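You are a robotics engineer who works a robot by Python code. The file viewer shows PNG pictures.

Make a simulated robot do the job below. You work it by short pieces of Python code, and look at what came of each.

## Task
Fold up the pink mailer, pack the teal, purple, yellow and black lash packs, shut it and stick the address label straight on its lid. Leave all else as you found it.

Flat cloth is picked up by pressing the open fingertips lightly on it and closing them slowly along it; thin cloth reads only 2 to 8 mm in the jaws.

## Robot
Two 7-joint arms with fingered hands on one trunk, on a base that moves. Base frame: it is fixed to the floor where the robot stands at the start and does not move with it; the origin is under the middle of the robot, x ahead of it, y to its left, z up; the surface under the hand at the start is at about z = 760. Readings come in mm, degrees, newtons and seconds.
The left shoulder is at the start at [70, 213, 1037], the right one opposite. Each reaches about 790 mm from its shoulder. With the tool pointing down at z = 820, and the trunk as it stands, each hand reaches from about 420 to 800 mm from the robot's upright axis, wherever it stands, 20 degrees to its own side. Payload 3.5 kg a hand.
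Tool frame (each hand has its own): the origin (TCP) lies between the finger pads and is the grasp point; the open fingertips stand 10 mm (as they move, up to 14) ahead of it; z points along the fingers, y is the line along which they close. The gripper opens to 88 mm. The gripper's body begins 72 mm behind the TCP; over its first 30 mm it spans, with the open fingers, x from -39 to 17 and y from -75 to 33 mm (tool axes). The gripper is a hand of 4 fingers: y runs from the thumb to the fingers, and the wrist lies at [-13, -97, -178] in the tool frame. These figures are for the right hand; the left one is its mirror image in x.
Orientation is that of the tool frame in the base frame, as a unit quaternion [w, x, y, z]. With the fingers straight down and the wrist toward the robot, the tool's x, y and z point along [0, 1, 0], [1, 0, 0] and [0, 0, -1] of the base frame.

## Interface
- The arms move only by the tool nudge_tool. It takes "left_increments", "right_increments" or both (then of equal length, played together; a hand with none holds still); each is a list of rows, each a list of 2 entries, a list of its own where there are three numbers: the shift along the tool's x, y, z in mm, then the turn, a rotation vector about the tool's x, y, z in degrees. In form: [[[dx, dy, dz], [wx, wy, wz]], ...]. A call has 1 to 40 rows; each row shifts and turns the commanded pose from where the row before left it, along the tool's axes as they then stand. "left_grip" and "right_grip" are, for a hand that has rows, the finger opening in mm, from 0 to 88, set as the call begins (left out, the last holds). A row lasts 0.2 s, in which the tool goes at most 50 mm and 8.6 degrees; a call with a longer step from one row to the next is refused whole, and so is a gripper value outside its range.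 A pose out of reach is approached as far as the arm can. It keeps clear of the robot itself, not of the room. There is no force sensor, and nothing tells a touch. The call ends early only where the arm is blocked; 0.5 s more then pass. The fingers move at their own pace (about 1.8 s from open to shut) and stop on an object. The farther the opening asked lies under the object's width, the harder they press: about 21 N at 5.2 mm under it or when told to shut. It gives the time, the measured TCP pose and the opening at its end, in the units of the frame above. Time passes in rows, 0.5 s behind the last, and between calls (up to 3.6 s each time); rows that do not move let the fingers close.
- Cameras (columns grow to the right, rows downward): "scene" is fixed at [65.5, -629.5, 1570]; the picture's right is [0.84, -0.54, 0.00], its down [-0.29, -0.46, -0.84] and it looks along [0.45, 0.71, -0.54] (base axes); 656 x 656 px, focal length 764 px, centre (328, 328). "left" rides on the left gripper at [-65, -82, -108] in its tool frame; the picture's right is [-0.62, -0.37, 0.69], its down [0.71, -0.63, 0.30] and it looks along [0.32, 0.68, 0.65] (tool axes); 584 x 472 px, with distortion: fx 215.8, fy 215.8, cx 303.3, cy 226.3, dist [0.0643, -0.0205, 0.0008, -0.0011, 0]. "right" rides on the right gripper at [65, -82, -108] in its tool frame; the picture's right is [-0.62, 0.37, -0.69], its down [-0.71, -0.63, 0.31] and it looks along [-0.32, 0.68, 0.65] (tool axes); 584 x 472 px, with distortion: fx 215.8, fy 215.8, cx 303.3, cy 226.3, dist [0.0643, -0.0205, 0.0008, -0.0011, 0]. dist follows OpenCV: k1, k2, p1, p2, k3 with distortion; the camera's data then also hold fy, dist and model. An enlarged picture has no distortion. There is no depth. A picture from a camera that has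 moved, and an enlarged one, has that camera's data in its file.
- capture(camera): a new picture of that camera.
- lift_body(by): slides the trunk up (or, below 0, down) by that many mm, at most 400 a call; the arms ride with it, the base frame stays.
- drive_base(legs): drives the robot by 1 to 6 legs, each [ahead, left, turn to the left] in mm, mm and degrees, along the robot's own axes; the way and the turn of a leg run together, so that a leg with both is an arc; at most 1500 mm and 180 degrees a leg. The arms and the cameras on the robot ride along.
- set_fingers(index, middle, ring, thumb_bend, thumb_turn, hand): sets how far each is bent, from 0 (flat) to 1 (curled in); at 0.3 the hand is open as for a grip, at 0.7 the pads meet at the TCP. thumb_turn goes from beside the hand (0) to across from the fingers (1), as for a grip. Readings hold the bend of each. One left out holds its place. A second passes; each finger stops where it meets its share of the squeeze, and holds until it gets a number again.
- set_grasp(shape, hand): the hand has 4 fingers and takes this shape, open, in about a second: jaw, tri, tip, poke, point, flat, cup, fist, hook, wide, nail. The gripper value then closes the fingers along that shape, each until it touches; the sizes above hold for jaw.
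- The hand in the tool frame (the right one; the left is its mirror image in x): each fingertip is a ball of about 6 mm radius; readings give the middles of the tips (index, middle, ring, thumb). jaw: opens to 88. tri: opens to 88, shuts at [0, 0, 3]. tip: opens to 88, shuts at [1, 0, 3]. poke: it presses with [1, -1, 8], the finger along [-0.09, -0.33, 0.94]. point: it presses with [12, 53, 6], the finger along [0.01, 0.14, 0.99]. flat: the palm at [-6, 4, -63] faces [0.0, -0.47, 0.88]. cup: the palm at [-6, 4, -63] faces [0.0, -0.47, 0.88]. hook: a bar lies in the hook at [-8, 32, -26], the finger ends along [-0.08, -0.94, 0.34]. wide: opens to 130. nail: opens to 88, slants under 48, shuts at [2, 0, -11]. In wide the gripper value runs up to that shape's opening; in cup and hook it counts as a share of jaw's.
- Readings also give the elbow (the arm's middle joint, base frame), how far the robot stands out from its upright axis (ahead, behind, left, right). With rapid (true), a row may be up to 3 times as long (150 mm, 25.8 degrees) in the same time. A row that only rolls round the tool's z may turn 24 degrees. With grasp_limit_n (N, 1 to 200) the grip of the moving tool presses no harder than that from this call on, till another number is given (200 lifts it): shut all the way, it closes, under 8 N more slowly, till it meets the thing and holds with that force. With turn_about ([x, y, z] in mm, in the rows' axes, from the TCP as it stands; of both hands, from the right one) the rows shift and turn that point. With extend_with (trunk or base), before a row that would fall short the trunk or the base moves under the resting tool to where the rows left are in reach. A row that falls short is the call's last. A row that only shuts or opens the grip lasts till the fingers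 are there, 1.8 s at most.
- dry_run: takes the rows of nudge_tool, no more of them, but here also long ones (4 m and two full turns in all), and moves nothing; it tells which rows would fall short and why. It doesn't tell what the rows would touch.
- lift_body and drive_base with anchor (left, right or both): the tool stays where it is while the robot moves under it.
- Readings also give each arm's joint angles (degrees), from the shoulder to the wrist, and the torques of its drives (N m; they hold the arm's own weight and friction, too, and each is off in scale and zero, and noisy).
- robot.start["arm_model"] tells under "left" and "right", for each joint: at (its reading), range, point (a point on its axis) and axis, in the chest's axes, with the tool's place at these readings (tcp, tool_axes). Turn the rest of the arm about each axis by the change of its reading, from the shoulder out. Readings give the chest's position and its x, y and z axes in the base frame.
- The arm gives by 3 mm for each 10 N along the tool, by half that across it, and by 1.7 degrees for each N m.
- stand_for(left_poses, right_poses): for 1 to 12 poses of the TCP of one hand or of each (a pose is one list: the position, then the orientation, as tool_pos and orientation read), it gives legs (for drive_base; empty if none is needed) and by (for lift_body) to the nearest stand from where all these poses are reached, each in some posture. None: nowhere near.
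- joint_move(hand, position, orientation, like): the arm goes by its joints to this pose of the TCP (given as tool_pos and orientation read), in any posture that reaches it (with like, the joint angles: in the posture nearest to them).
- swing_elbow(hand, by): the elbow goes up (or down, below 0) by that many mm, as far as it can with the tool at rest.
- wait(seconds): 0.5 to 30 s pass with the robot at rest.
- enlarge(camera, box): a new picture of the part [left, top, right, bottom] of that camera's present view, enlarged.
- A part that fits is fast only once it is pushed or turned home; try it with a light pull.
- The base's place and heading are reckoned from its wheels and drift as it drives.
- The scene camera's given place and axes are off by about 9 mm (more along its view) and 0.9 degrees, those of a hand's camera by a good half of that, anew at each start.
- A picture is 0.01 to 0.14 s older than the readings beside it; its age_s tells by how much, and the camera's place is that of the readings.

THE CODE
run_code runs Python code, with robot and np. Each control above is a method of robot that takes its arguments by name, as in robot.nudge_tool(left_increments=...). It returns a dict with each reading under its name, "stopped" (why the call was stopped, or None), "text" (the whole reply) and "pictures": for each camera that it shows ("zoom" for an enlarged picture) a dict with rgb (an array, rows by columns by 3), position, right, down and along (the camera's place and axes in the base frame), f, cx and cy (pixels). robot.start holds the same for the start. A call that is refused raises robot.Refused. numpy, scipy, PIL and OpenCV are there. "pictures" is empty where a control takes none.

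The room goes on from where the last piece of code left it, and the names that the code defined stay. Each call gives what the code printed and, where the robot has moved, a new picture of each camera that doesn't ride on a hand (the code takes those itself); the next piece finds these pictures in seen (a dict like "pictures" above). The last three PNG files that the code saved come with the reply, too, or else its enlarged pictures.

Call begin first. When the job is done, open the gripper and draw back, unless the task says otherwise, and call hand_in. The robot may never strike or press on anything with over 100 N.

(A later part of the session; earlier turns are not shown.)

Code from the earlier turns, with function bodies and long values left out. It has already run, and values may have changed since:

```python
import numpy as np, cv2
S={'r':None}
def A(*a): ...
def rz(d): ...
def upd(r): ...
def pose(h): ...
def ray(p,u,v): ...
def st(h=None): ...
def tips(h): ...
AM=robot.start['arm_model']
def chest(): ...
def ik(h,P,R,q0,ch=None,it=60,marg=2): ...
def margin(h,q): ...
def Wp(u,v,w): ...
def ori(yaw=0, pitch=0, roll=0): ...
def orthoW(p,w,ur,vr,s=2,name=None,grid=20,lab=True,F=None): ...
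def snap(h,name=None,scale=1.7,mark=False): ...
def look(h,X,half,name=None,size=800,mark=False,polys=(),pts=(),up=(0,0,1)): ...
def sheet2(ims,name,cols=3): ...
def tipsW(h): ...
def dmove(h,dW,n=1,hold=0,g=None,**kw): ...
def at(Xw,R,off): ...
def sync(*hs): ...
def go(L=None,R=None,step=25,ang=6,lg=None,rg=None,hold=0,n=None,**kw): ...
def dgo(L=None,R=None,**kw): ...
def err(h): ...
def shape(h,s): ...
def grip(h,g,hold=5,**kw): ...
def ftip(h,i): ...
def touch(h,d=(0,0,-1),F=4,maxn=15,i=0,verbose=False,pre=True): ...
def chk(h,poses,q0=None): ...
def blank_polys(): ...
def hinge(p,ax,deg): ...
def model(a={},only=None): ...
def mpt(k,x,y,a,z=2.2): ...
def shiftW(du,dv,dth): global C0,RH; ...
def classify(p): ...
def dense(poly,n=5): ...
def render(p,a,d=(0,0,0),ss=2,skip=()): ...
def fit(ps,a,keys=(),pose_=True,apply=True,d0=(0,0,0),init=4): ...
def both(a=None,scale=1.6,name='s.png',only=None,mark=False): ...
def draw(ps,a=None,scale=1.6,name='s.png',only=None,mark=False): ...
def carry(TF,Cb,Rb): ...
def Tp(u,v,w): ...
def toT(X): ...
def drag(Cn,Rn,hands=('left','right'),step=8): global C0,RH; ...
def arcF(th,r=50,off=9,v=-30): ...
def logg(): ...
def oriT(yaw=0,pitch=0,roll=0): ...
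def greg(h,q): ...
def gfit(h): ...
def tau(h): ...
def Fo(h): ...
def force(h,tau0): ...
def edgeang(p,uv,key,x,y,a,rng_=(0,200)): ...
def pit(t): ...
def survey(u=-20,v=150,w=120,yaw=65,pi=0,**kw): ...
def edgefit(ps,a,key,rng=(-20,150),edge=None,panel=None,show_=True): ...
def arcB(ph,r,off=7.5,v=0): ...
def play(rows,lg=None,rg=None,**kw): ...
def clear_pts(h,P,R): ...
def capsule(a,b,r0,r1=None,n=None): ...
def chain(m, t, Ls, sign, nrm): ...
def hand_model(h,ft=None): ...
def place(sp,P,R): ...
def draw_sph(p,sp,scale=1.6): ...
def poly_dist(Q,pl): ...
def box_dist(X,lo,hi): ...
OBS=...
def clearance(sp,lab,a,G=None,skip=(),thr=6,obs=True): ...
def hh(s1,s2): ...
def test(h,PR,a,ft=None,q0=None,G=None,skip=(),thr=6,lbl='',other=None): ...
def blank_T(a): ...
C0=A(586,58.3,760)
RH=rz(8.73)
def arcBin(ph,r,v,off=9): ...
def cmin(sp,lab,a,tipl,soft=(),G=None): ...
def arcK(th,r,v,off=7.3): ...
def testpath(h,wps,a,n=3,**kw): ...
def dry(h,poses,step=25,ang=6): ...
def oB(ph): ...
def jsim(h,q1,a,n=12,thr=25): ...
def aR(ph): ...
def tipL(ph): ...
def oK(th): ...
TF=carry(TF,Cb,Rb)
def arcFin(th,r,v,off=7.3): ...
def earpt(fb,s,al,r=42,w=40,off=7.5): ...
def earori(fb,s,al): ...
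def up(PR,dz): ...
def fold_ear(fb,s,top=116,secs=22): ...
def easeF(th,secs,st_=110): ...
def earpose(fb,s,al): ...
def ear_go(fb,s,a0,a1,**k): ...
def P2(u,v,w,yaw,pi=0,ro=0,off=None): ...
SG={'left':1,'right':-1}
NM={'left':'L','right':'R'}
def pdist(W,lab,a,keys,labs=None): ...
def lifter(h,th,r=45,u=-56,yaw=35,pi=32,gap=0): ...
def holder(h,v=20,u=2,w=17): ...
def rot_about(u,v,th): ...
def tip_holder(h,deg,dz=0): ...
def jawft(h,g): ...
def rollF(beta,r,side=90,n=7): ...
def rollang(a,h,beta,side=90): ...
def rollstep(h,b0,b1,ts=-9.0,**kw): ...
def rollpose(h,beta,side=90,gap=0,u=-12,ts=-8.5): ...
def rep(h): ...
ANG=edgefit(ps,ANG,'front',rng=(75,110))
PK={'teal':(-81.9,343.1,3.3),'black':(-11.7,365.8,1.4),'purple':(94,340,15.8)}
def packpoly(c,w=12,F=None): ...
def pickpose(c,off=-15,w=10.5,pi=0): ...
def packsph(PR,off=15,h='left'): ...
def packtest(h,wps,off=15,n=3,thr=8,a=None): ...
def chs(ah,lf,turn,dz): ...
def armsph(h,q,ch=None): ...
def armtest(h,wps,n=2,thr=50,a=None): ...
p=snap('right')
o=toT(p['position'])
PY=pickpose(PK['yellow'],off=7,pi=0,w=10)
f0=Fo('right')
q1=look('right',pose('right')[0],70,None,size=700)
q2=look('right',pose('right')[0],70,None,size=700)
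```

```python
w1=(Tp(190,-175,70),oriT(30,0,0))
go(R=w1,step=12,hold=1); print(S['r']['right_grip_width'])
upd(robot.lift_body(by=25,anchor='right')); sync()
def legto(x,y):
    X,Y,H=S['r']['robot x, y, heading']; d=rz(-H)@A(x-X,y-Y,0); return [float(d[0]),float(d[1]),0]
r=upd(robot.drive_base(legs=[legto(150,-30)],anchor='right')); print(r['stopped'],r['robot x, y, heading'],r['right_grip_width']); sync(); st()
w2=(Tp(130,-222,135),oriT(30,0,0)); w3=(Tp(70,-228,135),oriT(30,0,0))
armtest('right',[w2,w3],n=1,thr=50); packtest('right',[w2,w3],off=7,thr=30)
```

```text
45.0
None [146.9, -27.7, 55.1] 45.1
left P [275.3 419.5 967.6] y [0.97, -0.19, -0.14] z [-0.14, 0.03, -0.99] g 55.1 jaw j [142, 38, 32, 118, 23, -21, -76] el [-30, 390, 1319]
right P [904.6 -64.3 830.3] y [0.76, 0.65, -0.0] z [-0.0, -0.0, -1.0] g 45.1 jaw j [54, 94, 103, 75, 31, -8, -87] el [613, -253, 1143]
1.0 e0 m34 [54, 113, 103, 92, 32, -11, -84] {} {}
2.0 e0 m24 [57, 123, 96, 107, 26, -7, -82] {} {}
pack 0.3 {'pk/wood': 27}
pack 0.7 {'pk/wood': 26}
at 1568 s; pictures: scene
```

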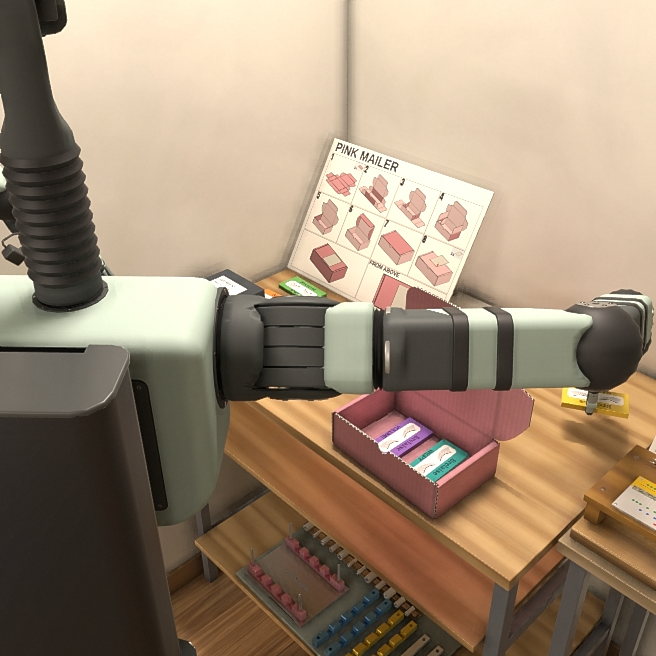

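```python
go(R=[(Tp(170,-180,130),oriT(30,0,0)),(Tp(120,-200,135),oriT(30,0,0))],step=12,hold=1)
r=upd(robot.drive_base(legs=[[0,0,-22]],anchor='right')); print(r['stopped'],r['robot x, y, heading'],r['right_grip_width']); sync(); st()
go(R=(Tp(95,-215,135),oriT(30,0,0)),step=12,hold=1)
r=upd(robot.drive_base(legs=[[0,0,10-S['r']['robot x, y, heading'][2]]],anchor='right')); print(r['stopped'],r['robot x, y, heading'],r['right_grip_width']); sync(); st()
ps=both(ANG)
```

```text
None [144.2, -23.7, 33.2] 45.3
left P [432.9 337.7 968.6] y [0.83, -0.54, -0.14] z [-0.12, 0.08, -0.99] g 55.1 jaw j [142, 38, 32, 118, 23, -21, -76] el [139, 424, 1320]
right P [ 841.4 -107.3  895.3] y [0.76, 0.65, 0.0] z [0.0, 0.0, -1.0] g 45.3 jaw j [68, 73, 118, 84, 58, 6, -93] el [563, -339, 1114]
None [146.3, -28.0, 10.3] 44.8
left P [551.2 200.1 967.5] y [0.55, -0.82, -0.14] z [-0.08, 0.12, -0.99] g 55.1 jaw j [143, 38, 32, 119, 23, -22, -76] el [311, 390, 1318]
right P [ 822.1 -117.1  895.7] y [0.75, 0.66, -0.0] z [-0.0, -0.0, -1.0] g 44.8 jaw j [81, 36, 108, 63, 61, 7, -101] el [529, -327, 1110]
at 1579 s; pictures: scene, s.png
```

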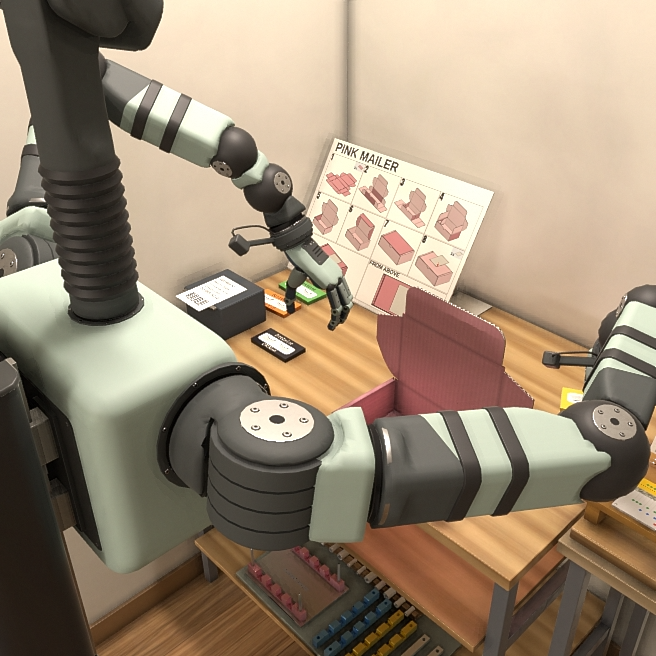

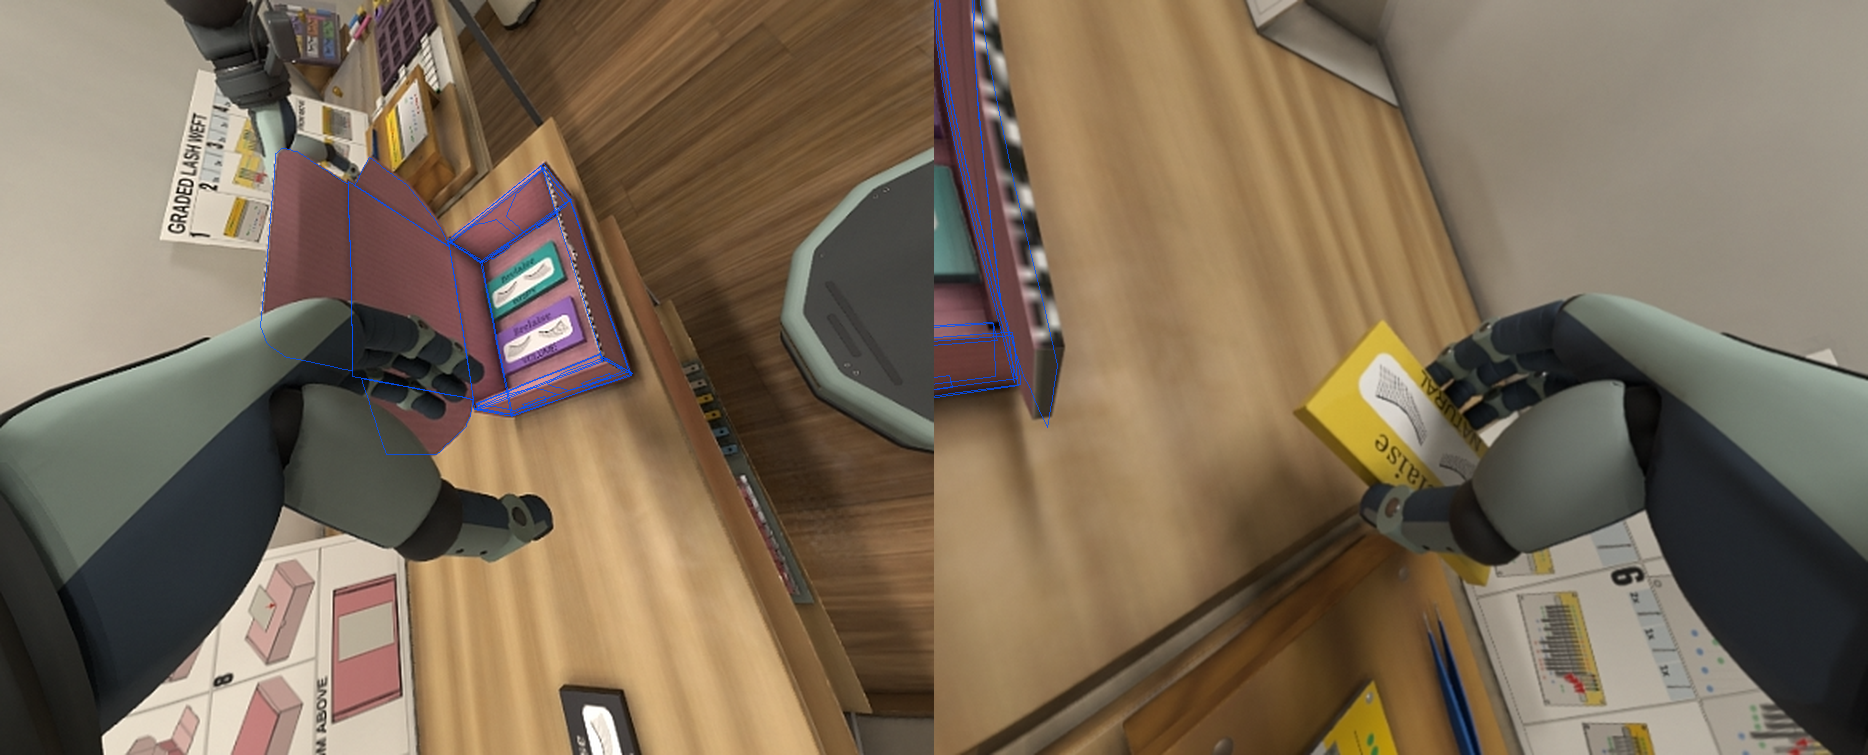

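```python
Cb,Rb=C0.copy(),RH.copy(); ANG=fit(ps[:1],ANG); TF=carry(TF,Cb,Rb)
PL=(Wp(3,-35.5,23.5),ori(90,0,0))
wps=[(Tp(60,-235,150),oriT(30,0,0)),(Tp(-70,-235,150),oriT(45,0,0)),(Wp(-25,-130,130),ori(85,0,0)),(Wp(-8,-35.5,115),ori(90,0,0)),up(PL,40)]
armtest('right',wps+[PL],n=2,thr=30); packtest('right',wps,off=7,thr=12)
```

```text
fit 6648 -> 6567 d [-1.5  0.3 -0.2] {}
C0 [630.1  42.  760. ] heading 9.06
0.5 e0 m22 [80, 41, 110, 70, 62, 8, -99] {} {}
1.0 e0 m20 [79, 46, 112, 78, 64, 9, -96] {} {}
1.5 e0 m19 [75, 57, 115, 96, 65, 6, -94] {} {}
2.0 e0 m20 [71, 67, 117, 111, 64, 2, -94] {} {}
2.5 e0 m18 [72, 60, 115, 107, 66, -6, -108] {} {}
3.0 e0 m14 [74, 50, 111, 101, 70, -13, -123] {} {}
3.5 e0 m15 [75, 42, 109, 97, 69, -10, -122] {} {}
4.0 e0 m15 [76, 33, 107, 90, 69, -9, -123] {} {}
4.5 e0 m18 [74, 32, 106, 87, 66, -8, -127] {} {}
5.0 e0 m20 [72, 31, 104, 83, 64, -8, -130] {'arm/tuck': 26} {'f3/spineR': 15, 't3/spineR': 15, 'f3/innerR': 15, 't3/innerR': 15}
5.5 e0 m22 [70, 31, 103, 81, 62, -7, -132] {'arm/tuck': 25, 'arm/dustR': 28, 'arm/lid': 29} {'f3/spineR': 11, 'f3/innerR': 11, 't3/innerR': 12, 't3/spineR': 13, 'f3/feR': 17, 't3/feR': 17, 'thenar/spineR': 17, 'thenar/innerR': 17, 'f3/beR': 18, 't3/beR': 18, 'f3/sideR': 18, 't3/sideR': 18}
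6.0 e0 m24 [68, 30, 102, 79, 60, -7, -135] {'arm/dustR': 17, 'arm/lid': 23, 'arm/tuck': 25} {'thenar/spineR': 7, 'thenar/innerR': 7, 'f3/spineR': 9, 'f3/innerR': 9, 't0/base': 11, 't1/base': 12, 't3/base': 12, 't3/innerR': 12, 'thenar/sideR': 13, 'f3/feR': 14, 't3/feR': 14, 't1/table': 14, 't0/table': 14, 't3/table': 15, 't2/base': 16, 'f3/beR': 16, 't3/beR': 16, 'f3/sideR': 16, 'wrist/dustR': 17, 'thenar/beR': 18, 't3/sideR': 18, 't2/table': 18, 'thenar/feR': 19}
pack 4.7 {'pk/lid': 11}
pack 5.0 {'pk/back': 7, 'pk/lid': 8}
at 1579 s; pictures: none, as the robot has not moved
```

```python
go(R=wps[:2],step=15,hold=1)
upd(robot.swing_elbow(hand='right',by=90)); sync('right'); st()
go(R=wps[2:],step=15,hold=2); st()
q1=look('right',Wp(0,-30,25),90,None,size=750); q2=look('left',Wp(0,-30,35),90,None,size=750); sheet2([q1['im'],q2['im']],'s.png',2)
```

```text
left P [551.1 199.9 967.7] y [0.55, -0.82, -0.14] z [-0.08, 0.12, -0.99] g 55.1 jaw j [143, 38, 32, 118, 23, -22, -76] el [310, 392, 1317]
right P [ 661.7 -173.8  910.1] y [0.57, 0.82, 0.0] z [0.0, -0.0, -1.0] g 44.7 jaw j [119, 65, 54, 114, 39, -5, -85] el [434, -451, 1194]
left P [551.5 200.8 967.6] y [0.55, -0.82, -0.14] z [-0.08, 0.12, -0.99] g 55.1 jaw j [142, 38, 32, 119, 23, -21, -76] el [310, 392, 1319]
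right P [636.1   6.7 821.2] y [-0.16, 0.99, 0.0] z [-0.0, 0.0, -1.0] g 45.4 jaw j [99, 29, 54, 91, 23, -22, -108] el [541, -292, 1168]
at 1589 s; pictures: scene, s.png
```

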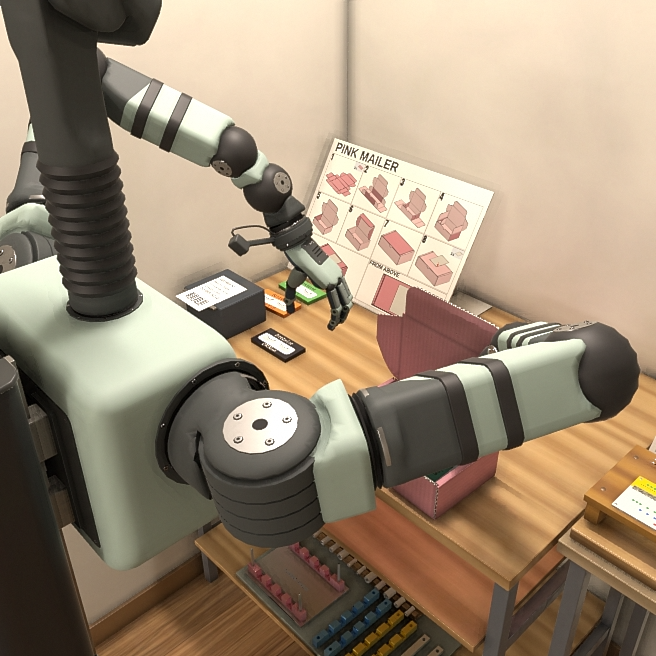

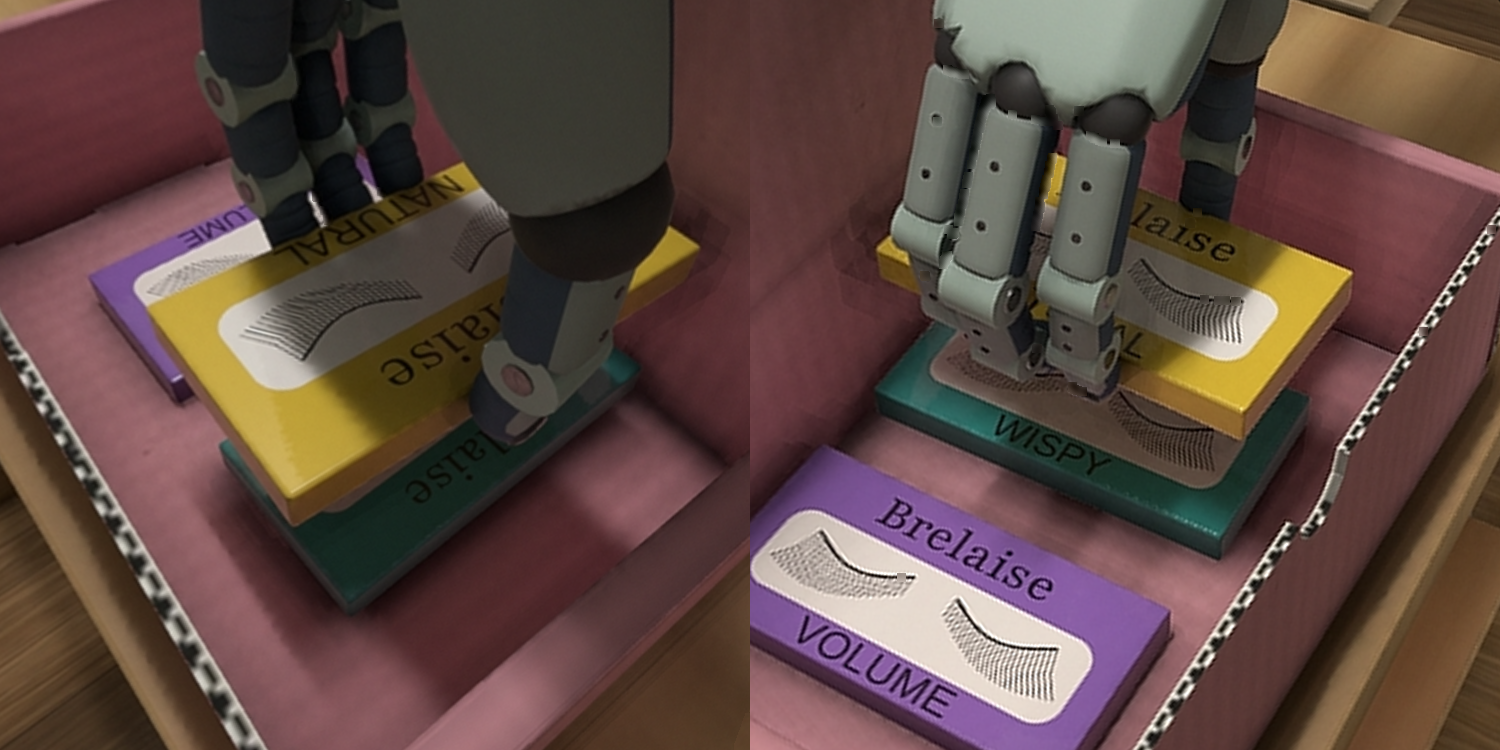

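```python
go(R=up(PL,8),step=10); go(R=up(PL,2),step=3,hold=2); f0=Fo('right'); print(tipsW('right')[:,2],f0)
for k in range(5):
    dgo(R=(0,0,-1),hold=1); f=Fo('right'); print(tipsW('right')[:,2],f)
    if f[2]<f0[2]-2: break
grip('right',57,hold=3); go(R=up(PL,20),step=6); go(R=up(PL,105),hold=1)
go(R=(Wp(-45,-130,135),ori(65,-8,0)),hold=1)
p=snap('right'); I1=orthoW(p,26,(-80,80),(-110,110),s=3)
PP=pickpose(PK['black'],off=-8)
wps=[(Tp(-40,330,120),oriT(-10,-5,0)),up(PP,50),up(PP,16)]
testpath('left',wps+[PP],ANG,n=1,thr=25,ft=jawft('left',68))
go(L=wps[:2],lg=68); go(L=wps[2],step=10,hold=2)
q1=look('left',Tp(-13,360,8),75,None,size=700,polys=[packpoly(PK['black'])],mark=True)
sheet2([I1,q1['im']],'s.png',2)
```

```text
[20.4 21.1 23.5 21.5] [-0.2 -0.2  0.7]
[19.3 20.  22.4 20.4] [ 0.1  1.  -1.3]
[19.9 20.6 23.  21. ] [ 0.4  1.  -1.8]
1.0 l e0 m36 [134, 52, 20, 107, 26, 4, -53] {} 
2.0 l e0 m44 [119, 52, 22, 100, 17, 15, -48] {} 
3.0 l e0 m47 [112, 50, 23, 97, 13, 16, -49] {'t3/table': 17, 't1/table': 18, 't0/table': 18, 't2/table': 21} 
4.0 l e0 m49 [109, 50, 24, 95, 10, 17, -49] {'t3/table': 1, 't0/table': 2, 't1/table': 2, 't2/table': 5, 'f1/table': 12, 'f0/table': 15, 'f2/table': 17, 'f3/table': 17}
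at 1603 s; pictures: scene, s.png
```

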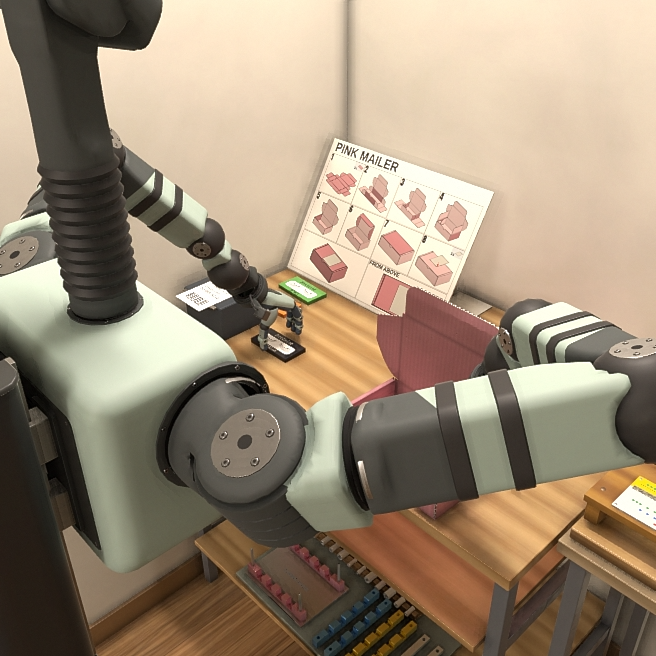

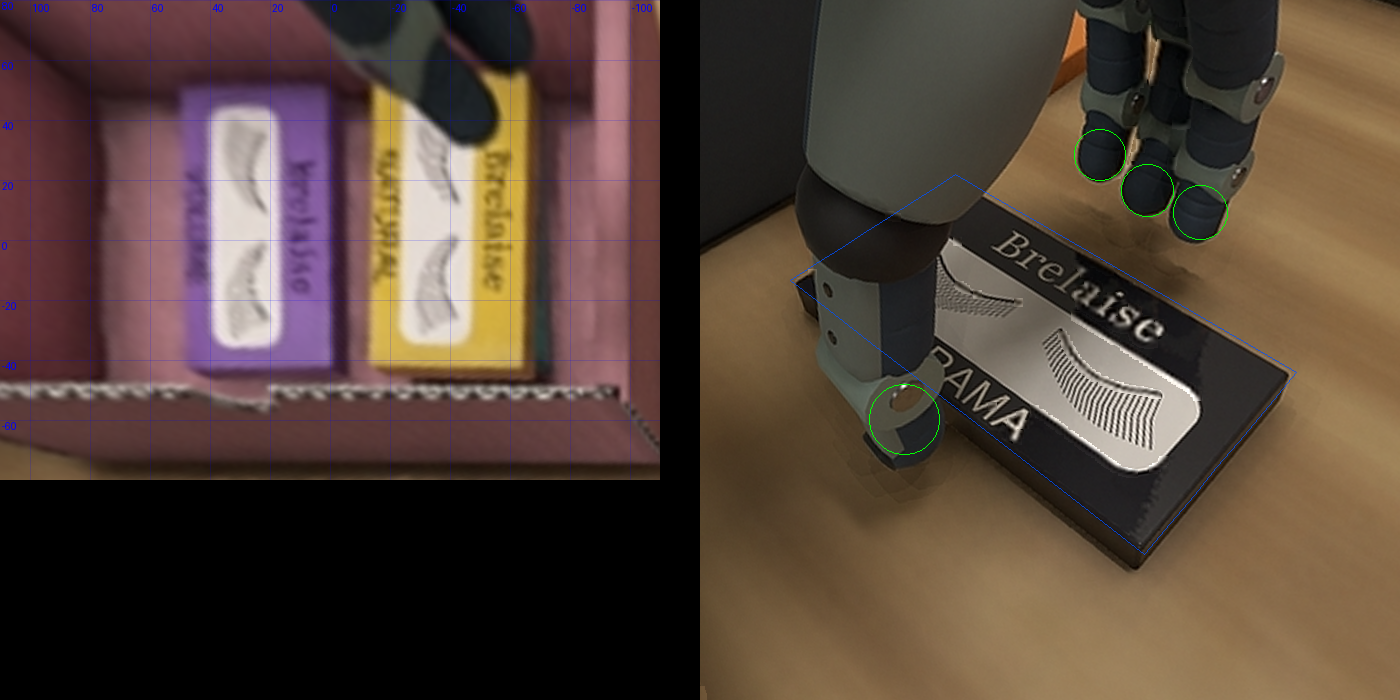

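```python
go(L=up(PP,1),step=4,hold=1); f0=Fo('left'); print(toT(tips('left'))[:,2],f0)
for k in range(6):
    dgo(L=(0,0,-1),hold=1); f=Fo('left'); print(toT(tips('left'))[:,2],f)
    if f[2]<f0[2]-2.5: break
dgo(L=(0,0,0.7),hold=1)
grip('left',40,hold=7,grasp_limit_n=12); print(S['r']['left_grip_width'],toT(tips('left'))[:,2],Fo('left'))
go(L=up(PP,15),step=4,hold=3); print(S['r']['left_grip_width'])
q1=look('left',pose('left')[0],80,None,size=700)
assert 42<S['r']['left_grip_width']<52
go(R=(Wp(-45,-170,135),ori(65,-8,0)))
PL=(Wp(4,36,24),ori(-90,0,0))
wps=[(Tp(-20,335,60),oriT(0,0,0)),(Wp(-30,230,110),ori(-40,0,0)),(Wp(-30,140,115),ori(-75,0,0)),(Wp(-8,36,110),ori(-90,0,0)),up(PL,35)]
packtest('left',wps,off=8); testpath('left',wps+[PL],ANG,n=1,thr=8)
go(L=wps,step=15,hold=2); print(S['r']['left_grip_width'])
q2=look('right',Wp(0,30,35),90,None,size=700); sheet2([q1['im'],q2['im']],'s.png',2)
```

```text
[ 9.5  8.9 11.6 10.4] [ 0.8 -0.3 -1.1]
[ 7.9  7.3 10.   8.8] [ 0.9  0.1 -0.9]
[7.5 6.9 9.6 8.4] [ 0.3 -0.2 -0.7]
[7.1 6.5 9.2 8. ] [ 0.2  0.3 -0.6]
[7.3 6.7 9.4 7.8] [ 0.6  0.3 -4.4]
45.5 [ 6.5  6.9 10.2  7.3] [-0.8  0.1 -2. ]
45.5
pack 5.0 {'pk/back': 5, 'pk/lid': 8}
1.0 l e0 m40 [120, 50, 23, 104, 18, 17, -46] {} 
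2.0 l e0 m25 [131, 49, 21, 119, 12, 4, -73] {} 
3.0 l e0 m35 [123, 34, 29, 109, 6, -17, -90] {} 
4.0 l e0 m40 [114, 17, 38, 94, 4, -26, -90] {} 
5.0 l e0 m37 [106, 14, 37, 86, 2, -26, -93] {} 
6.0 l e0 m36 [101, 13, 36, 82, 0, -25, -95] {'thenar/spineL': 8, 'thenar/innerL': 8} 
44.9
at 1619 s; pictures: scene, s.png
```

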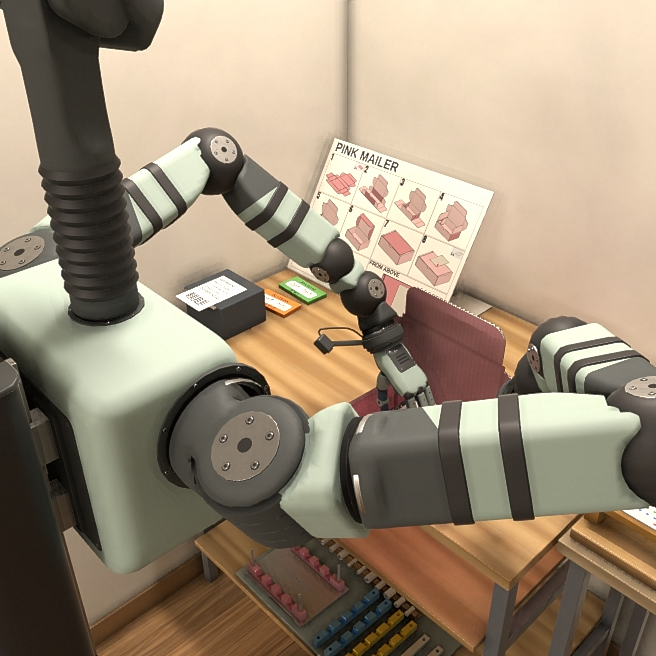

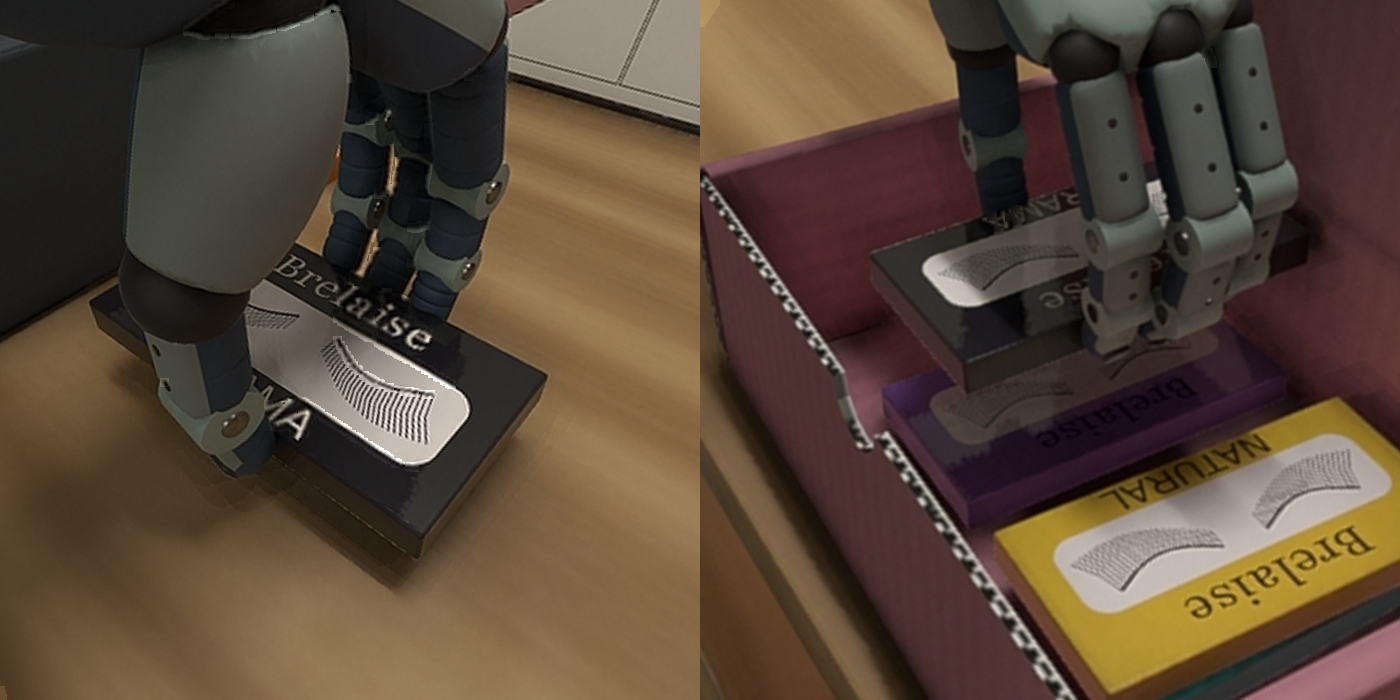

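```python
go(L=up(PL,8),step=10); go(L=up(PL,2),step=3,hold=2); f0=Fo('left'); print(tipsW('left')[:,2],f0)
for k in range(5):
    dgo(L=(0,0,-1),hold=1); f=Fo('left'); print(tipsW('left')[:,2],f)
    if f[2]<f0[2]-2: break
grip('left',56,hold=3,grasp_limit_n=200); go(L=up(PL,20),step=6); go(L=up(PL,105),hold=1)
grip('right',56,hold=1,grasp_limit_n=200)
survey(u=-30,v=125,w=135,yaw=70,pi=-8)
ps=[snap('left'),snap('right')]; ANG=fit(ps,ANG,keys=('back','lid')); ANG=edgefit(ps,ANG,'front',rng=(75,110)); draw(ps,ANG)
sheet2([orthoW(p,26,(-80,80),(-110,110),s=3) for p in ps],'l.png',2)
```

```text
[24.3 22.  27.1 24.9] [0.1 0.  0.3]
[21.7 21.5 25.2 22.3] [ 0.1 -0.6 -0.6]
[21.5 21.  24.4 20.6] [ 0.2 -0.5 -0.6]
[20.4 20.2 23.  21.2] [ 0.3 -0.2  0.1]
[20.1 20.  22.8 20.9] [-0.  -0.9 -2. ]
fit 15391 -> 15036 d [ 1.3  0.6 -0. ] {'back': 89, 'lid': 0}
C0 [631.3  42.8 760. ] heading 9.04
front 91.5 each [92. 91.] [16.1 15.8]
at 1631 s; pictures: scene, s.png, l.png
```

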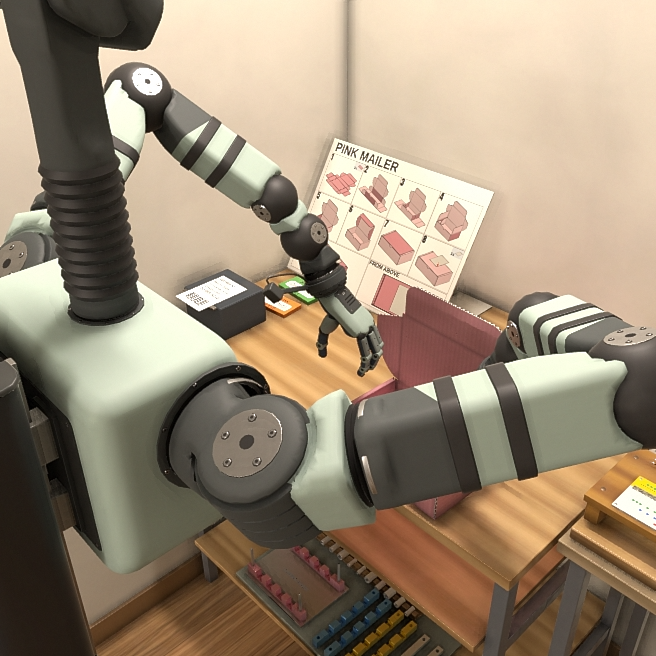

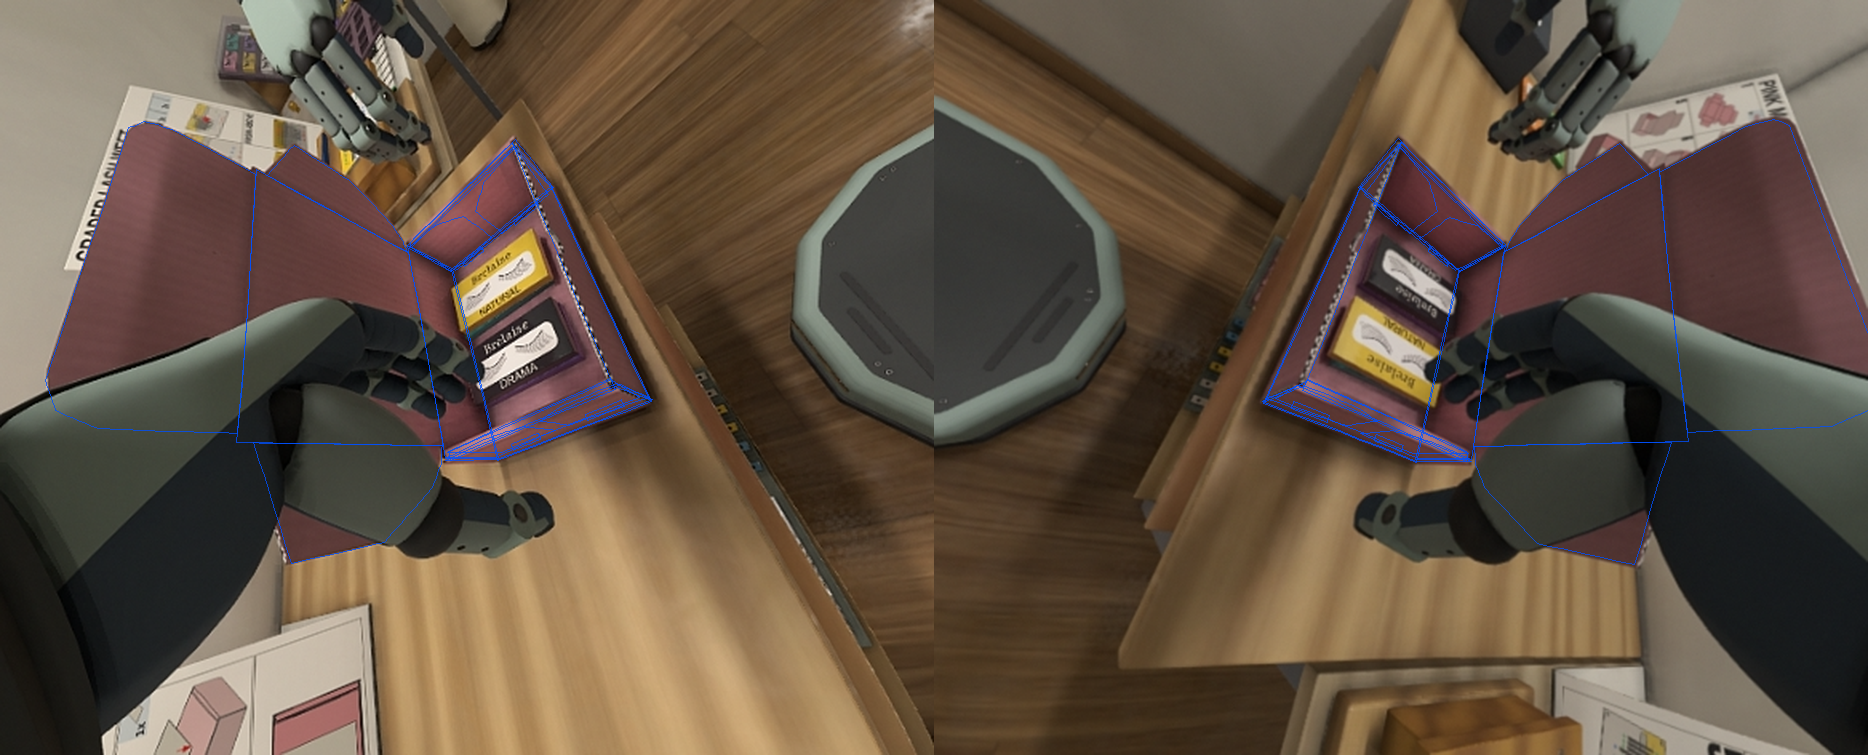

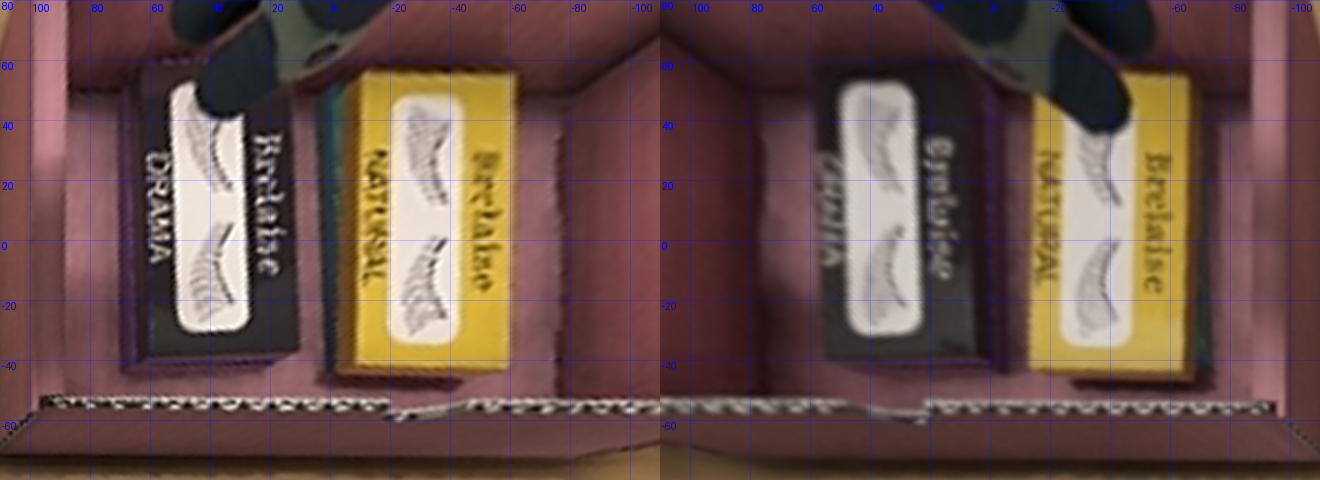

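```python
code='''
def dustpose(h,th,a,r=28,x=86,el=40,back=0):
    s=SG[h]; k='dust'+NM[h]; T=blank_T({**a,k:th})[k]; Rm=T[:3,:3]
    X=(T@A(129.7+x,s*(96.5+r),1.2,1))[:3]; e=Rm@A(0,s,0); upv=Rm@A(1,0,0); n=-Rm@A(0,0,1)
    z=-(np.cos(np.radians(el))*e+np.sin(np.radians(el))*upv); R=RH@np.c_[np.cross(n,z),n,z]
    return at(X,R,(0,0,3+back))
'''
open('/workdir/lib23.py','w').write(code); exec(code)
ANG.update(back=89,lid=0,front=91.5)
qs={h:None for h in SG}
for th,bk,g in ((0,60,40),(0,0,40),(0,0,2),(25,0,2),(50,0,2),(65,0,2),(72,0,2),(72,50,30)):
    a={**ANG,'dustL':th,'dustR':th}; W=None
    for h in ('left','right'):
        qs[h],W=test(h,dustpose(h,th,ANG,back=bk),a,ft=jawft(h,g),q0=qs[h],lbl='%d/%d'%(th,bk),thr=8,other=W,skip=('t0','t1','t2','t3') if g<5 else ())
```

```text
0/60 l e0 m42 [112, 55, 46, 102, 3, -7, -22] {} 
0/60 r e0 m41 [100, 66, 67, 103, 17, -8, -30] {} hh 322
0/0 l e0 m43 [105, 48, 47, 101, -1, 1, -21] {} 
0/0 r e0 m41 [94, 60, 66, 103, 10, 0, -29] {} hh 231
0/0 l e0 m43 [105, 48, 47, 101, -1, 1, -21] {} 
0/0 r e0 m41 [94, 60, 66, 103, 10, 0, -29] {} hh 231
25/0 l e0 m26 [106, 47, 49, 118, 8, 38, -3] {} 
25/0 r e0 m24 [93, 60, 67, 120, 14, 38, -12] {} hh 209
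50/0 l e0 m3 [92, 29, 76, 118, 81, 63, 67] {} 
50/0 r e0 m2 [91, 35, 76, 122, 82, 64, 67] {} hh 107
65/0 l e0 m7 [117, -7, 42, 115, 77, 35, 116] {} 
65/0 r e0 m5 [117, -2, 40, 119, 79, 37, 119] {} hh 49
72/0 l e0 m2 [116, -11, 44, 110, 82, 27, 121] {} 
72/0 r e0 m2 [117, -8, 41, 115, 82, 28, 125] {} hh 24
72/50 l e0 m2 [125, -12, 45, 123, 82, 22, 131] {} 
72/50 r e0 m2 [126, -10, 42, 128, 82, 23, 134] {} hh 48
at 1631 s; pictures: none, as the robot has not moved
```

```python
c,Cm=chest(); print(AM['left']['range'], S['r']['trunk travel left (down, up)'])
def pathm(h,poses,ch,seeds):
    best=None
    for q0 in seeds:
        q=np.array(q0,float); ms=[]; qs_=[]
        for PR in poses:
            q,e=ik(h,*PR,q,ch); ms.append(margin(h,q)-e); qs_.append(np.round(q).astype(int).tolist())
        if best is None or min(ms)>best[0]: best=(min(ms),qs_)
    return best
seeds=[[105,48,47,101,-1,1,-21],[60,60,80,100,-10,0,-30],[30,40,90,100,-40,0,-30],[20,25,90,100,-50,10,-30]]
for el in (40,25):
  poses=[dustpose('left',th,ANG,el=el) for th in range(0,71,10)]
  for ah,dz in ((0,0),(0,120),(-80,0),(-80,120),(-80,-80),(-140,0)):
    m,qs_=pathm('left',poses,chs(ah,0,0,dz),seeds); print(el,ah,dz,round(m),qs_[0],qs_[4],qs_[-1])
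```

```text
[[-66.0, 170.0], [-23.0, 147.0], [-147.0, 147.0], [2.0, 144.0], [-84.0, 84.0], [-115.0, 115.0], [-172.0, 172.0]] [-704.0, 136.0]
40 0 0 2 [105, 48, 47, 101, -1, 1, -21] [103, 39, 58, 122, 36, 57, 29] [116, -9, 44, 112, 82, 30, 120]
40 0 120 20 [85, 41, 46, 86, -16, 0, -27] [78, 39, 55, 108, -12, 59, -14] [57, 28, 83, 103, 0, 95, -7]
40 -80 0 2 [99, 37, 50, 78, -2, -12, -16] [101, 34, 58, 103, 27, 44, 19] [102, 4, 60, 89, 82, 43, 87]
40 -80 120 34 [80, 30, 50, 60, -14, -14, -19] [80, 32, 59, 90, 2, 46, -3] [61, 20, 92, 83, 33, 81, 15]
40 -80 -80 3 [92, 44, 85, 80, 29, -10, -30] [93, 40, 89, 105, 51, 44, 16] [117, 4, 57, 95, 80, 29, 88]
40 -140 0 27 [82, 29, 86, 50, 24, -21, -41] [76, 35, 95, 86, 29, 42, -12] [67, 16, 114, 76, 57, 80, 14]
25 0 0 7 [94, 51, 50, 96, -16, -7, -19] [87, 48, 53, 122, -29, 59, -23] [91, 18, 42, 116, -57, 108, -22]
25 0 120 3 [60, 46, 79, 78, -11, -15, -36] [45, 43, 83, 102, -41, 41, -49] [18, 9, 115, 91, -81, 40, -103]
25 -80 0 25 [89, 39, 56, 72, -16, -18, -11] [89, 42, 59, 104, -8, 48, -4] [68, 29, 90, 102, 17, 90, 7]
25 -80 120 35 [68, 28, 59, 46, -27, -26, -12] [68, 34, 60, 85, -28, 41, -17] [63, 19, 65, 81, -36, 80, -19]
25 -80 -80 17 [80, 47, 95, 79, 20, -16, -28] [75, 48, 98, 110, 20, 50, -7] [57, 23, 125, 105, 51, 98, 10]
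25 -140 0 36 [82, 27, 61, 44, -15, -32, -7] [89, 35, 62, 88, -3, 39, 2] [74, 22, 89, 85, 28, 79, 18]
at 1631 s; pictures: none, as the robot has not moved
```

```python
go(L=(Wp(-40,200,170),ori(-55,0,0)),R=(Wp(-40,-200,170),ori(55,0,0)),lg=40,rg=40)
upd(robot.lift_body(by=110,anchor='both')); sync()
r=upd(robot.drive_base(legs=[[-80,0,0]],anchor='both')); print(r['stopped'],r['robot x, y, heading']); sync(); st()
ps=[snap('left'),snap('right')]; Cb,Rb=C0.copy(),RH.copy(); ANG=fit(ps,ANG,keys=('back',)); TF=carry(TF,Cb,Rb); draw(ps,ANG)
for h in SG:
    wps=[dustpose(h,0,ANG,back=75),dustpose(h,0,ANG)]
    testpath(h,wps,ANG,n=2,ft=jawft(h,40),thr=12)
    dry(h,wps+[dustpose(h,th,ANG) for th in range(10,71,10)])
```

```text
None [72.0, -41.5, 10.6]
left P [562.3 234.8 931.2] y [0.69, -0.72, 0.0] z [-0.0, -0.0, -1.0] g 40.5 jaw j [112, 36, 29, 94, 3, -13, -83] el [304, 384, 1316]
right P [ 623.  -160.8  928.9] y [0.43, 0.9, 0.0] z [-0.0, 0.0, -1.0] g 40.1 jaw j [104, 52, 49, 96, 22, -11, -96] el [413, -415, 1278]
fit 13268 -> 13035 d [-0.8 -0.8 -0.4] {'back': 89}
C0 [630.7  41.9 760. ] heading 8.68
0.5 l e0 m63 [99, 40, 42, 78, -1, -22, -55] {} 
1.0 l e0 m64 [86, 41, 58, 68, -4, -20, -26] {} 
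1.5 l e0 m60 [83, 37, 58, 66, -5, -16, -26] {} 
2.0 l e0 m56 [79, 33, 59, 64, -7, -14, -26] {} 
every row is in reach
0.5 r e0 m64 [92, 51, 60, 80, 14, -21, -67] {} 
1.0 r e0 m69 [80, 50, 73, 71, 7, -18, -36] {} 
1.5 r e0 m68 [76, 46, 73, 70, 5, -15, -36] {} 
2.0 r e0 m65 [73, 42, 74, 68, 3, -12, -36] {} 
every row is in reach
at 1637 s; pictures: scene, s.png
```

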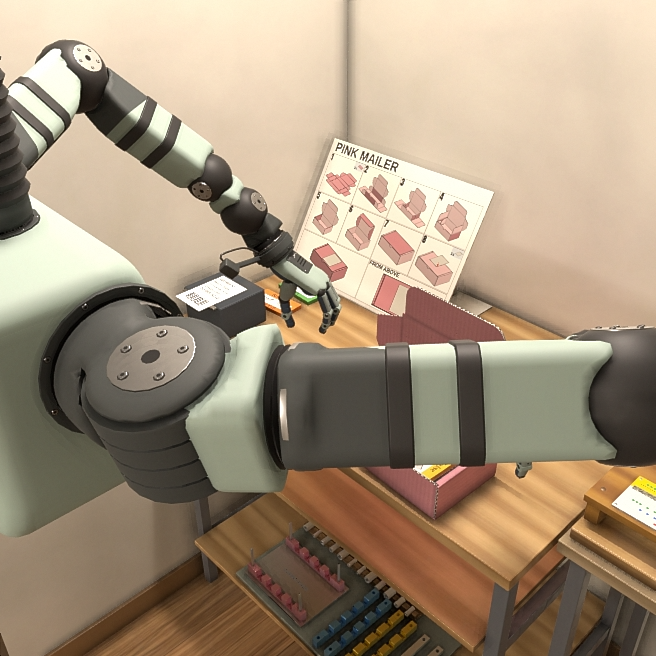

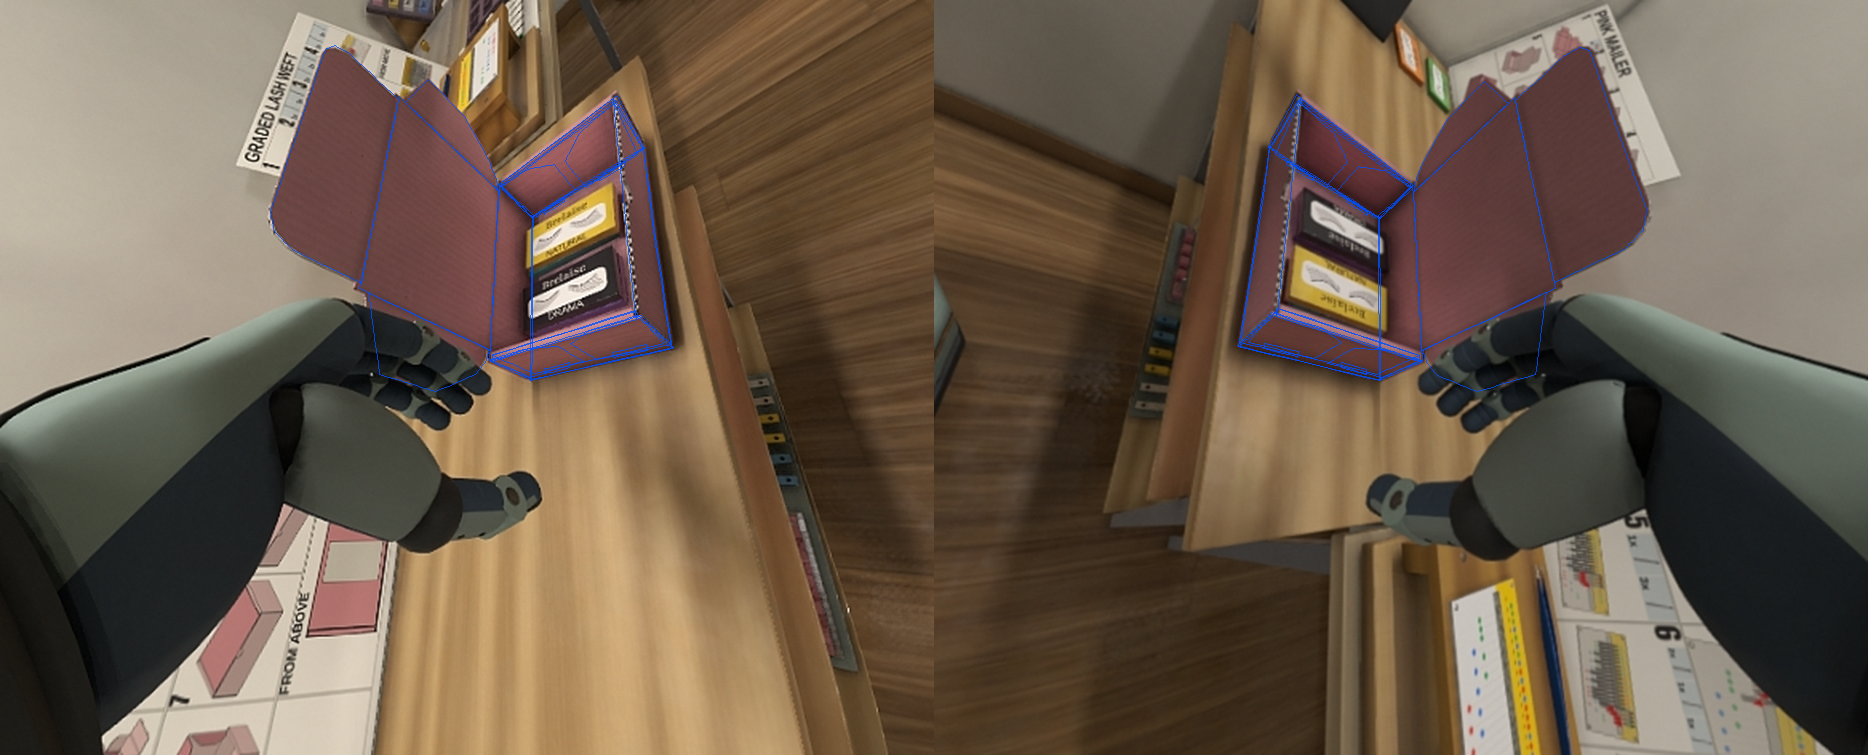

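```python
D2=lambda th,**kw: dict(L=dustpose('left',th,ANG,**kw),R=dustpose('right',th,ANG,**kw))
go(**D2(0,back=75)); go(**D2(0),step=12,hold=2)
print(tipsW('left'),tipsW('right'))
ps=both(ANG,only=('dust','lid','tuck'))
```

```text
[[ 93.8 120.8 153.4]
 [ 93.7 130.1 142.8]
 [ 94.8 140.  134.1]
 [ 41.2 124.9 150.9]] [[  92.9 -122.1  154.7]
 [  92.6 -130.4  144.7]
 [  94.1 -142.8  136.2]
 [  39.2 -125.2  152.2]]
at 1643 s; pictures: scene, s.png
```

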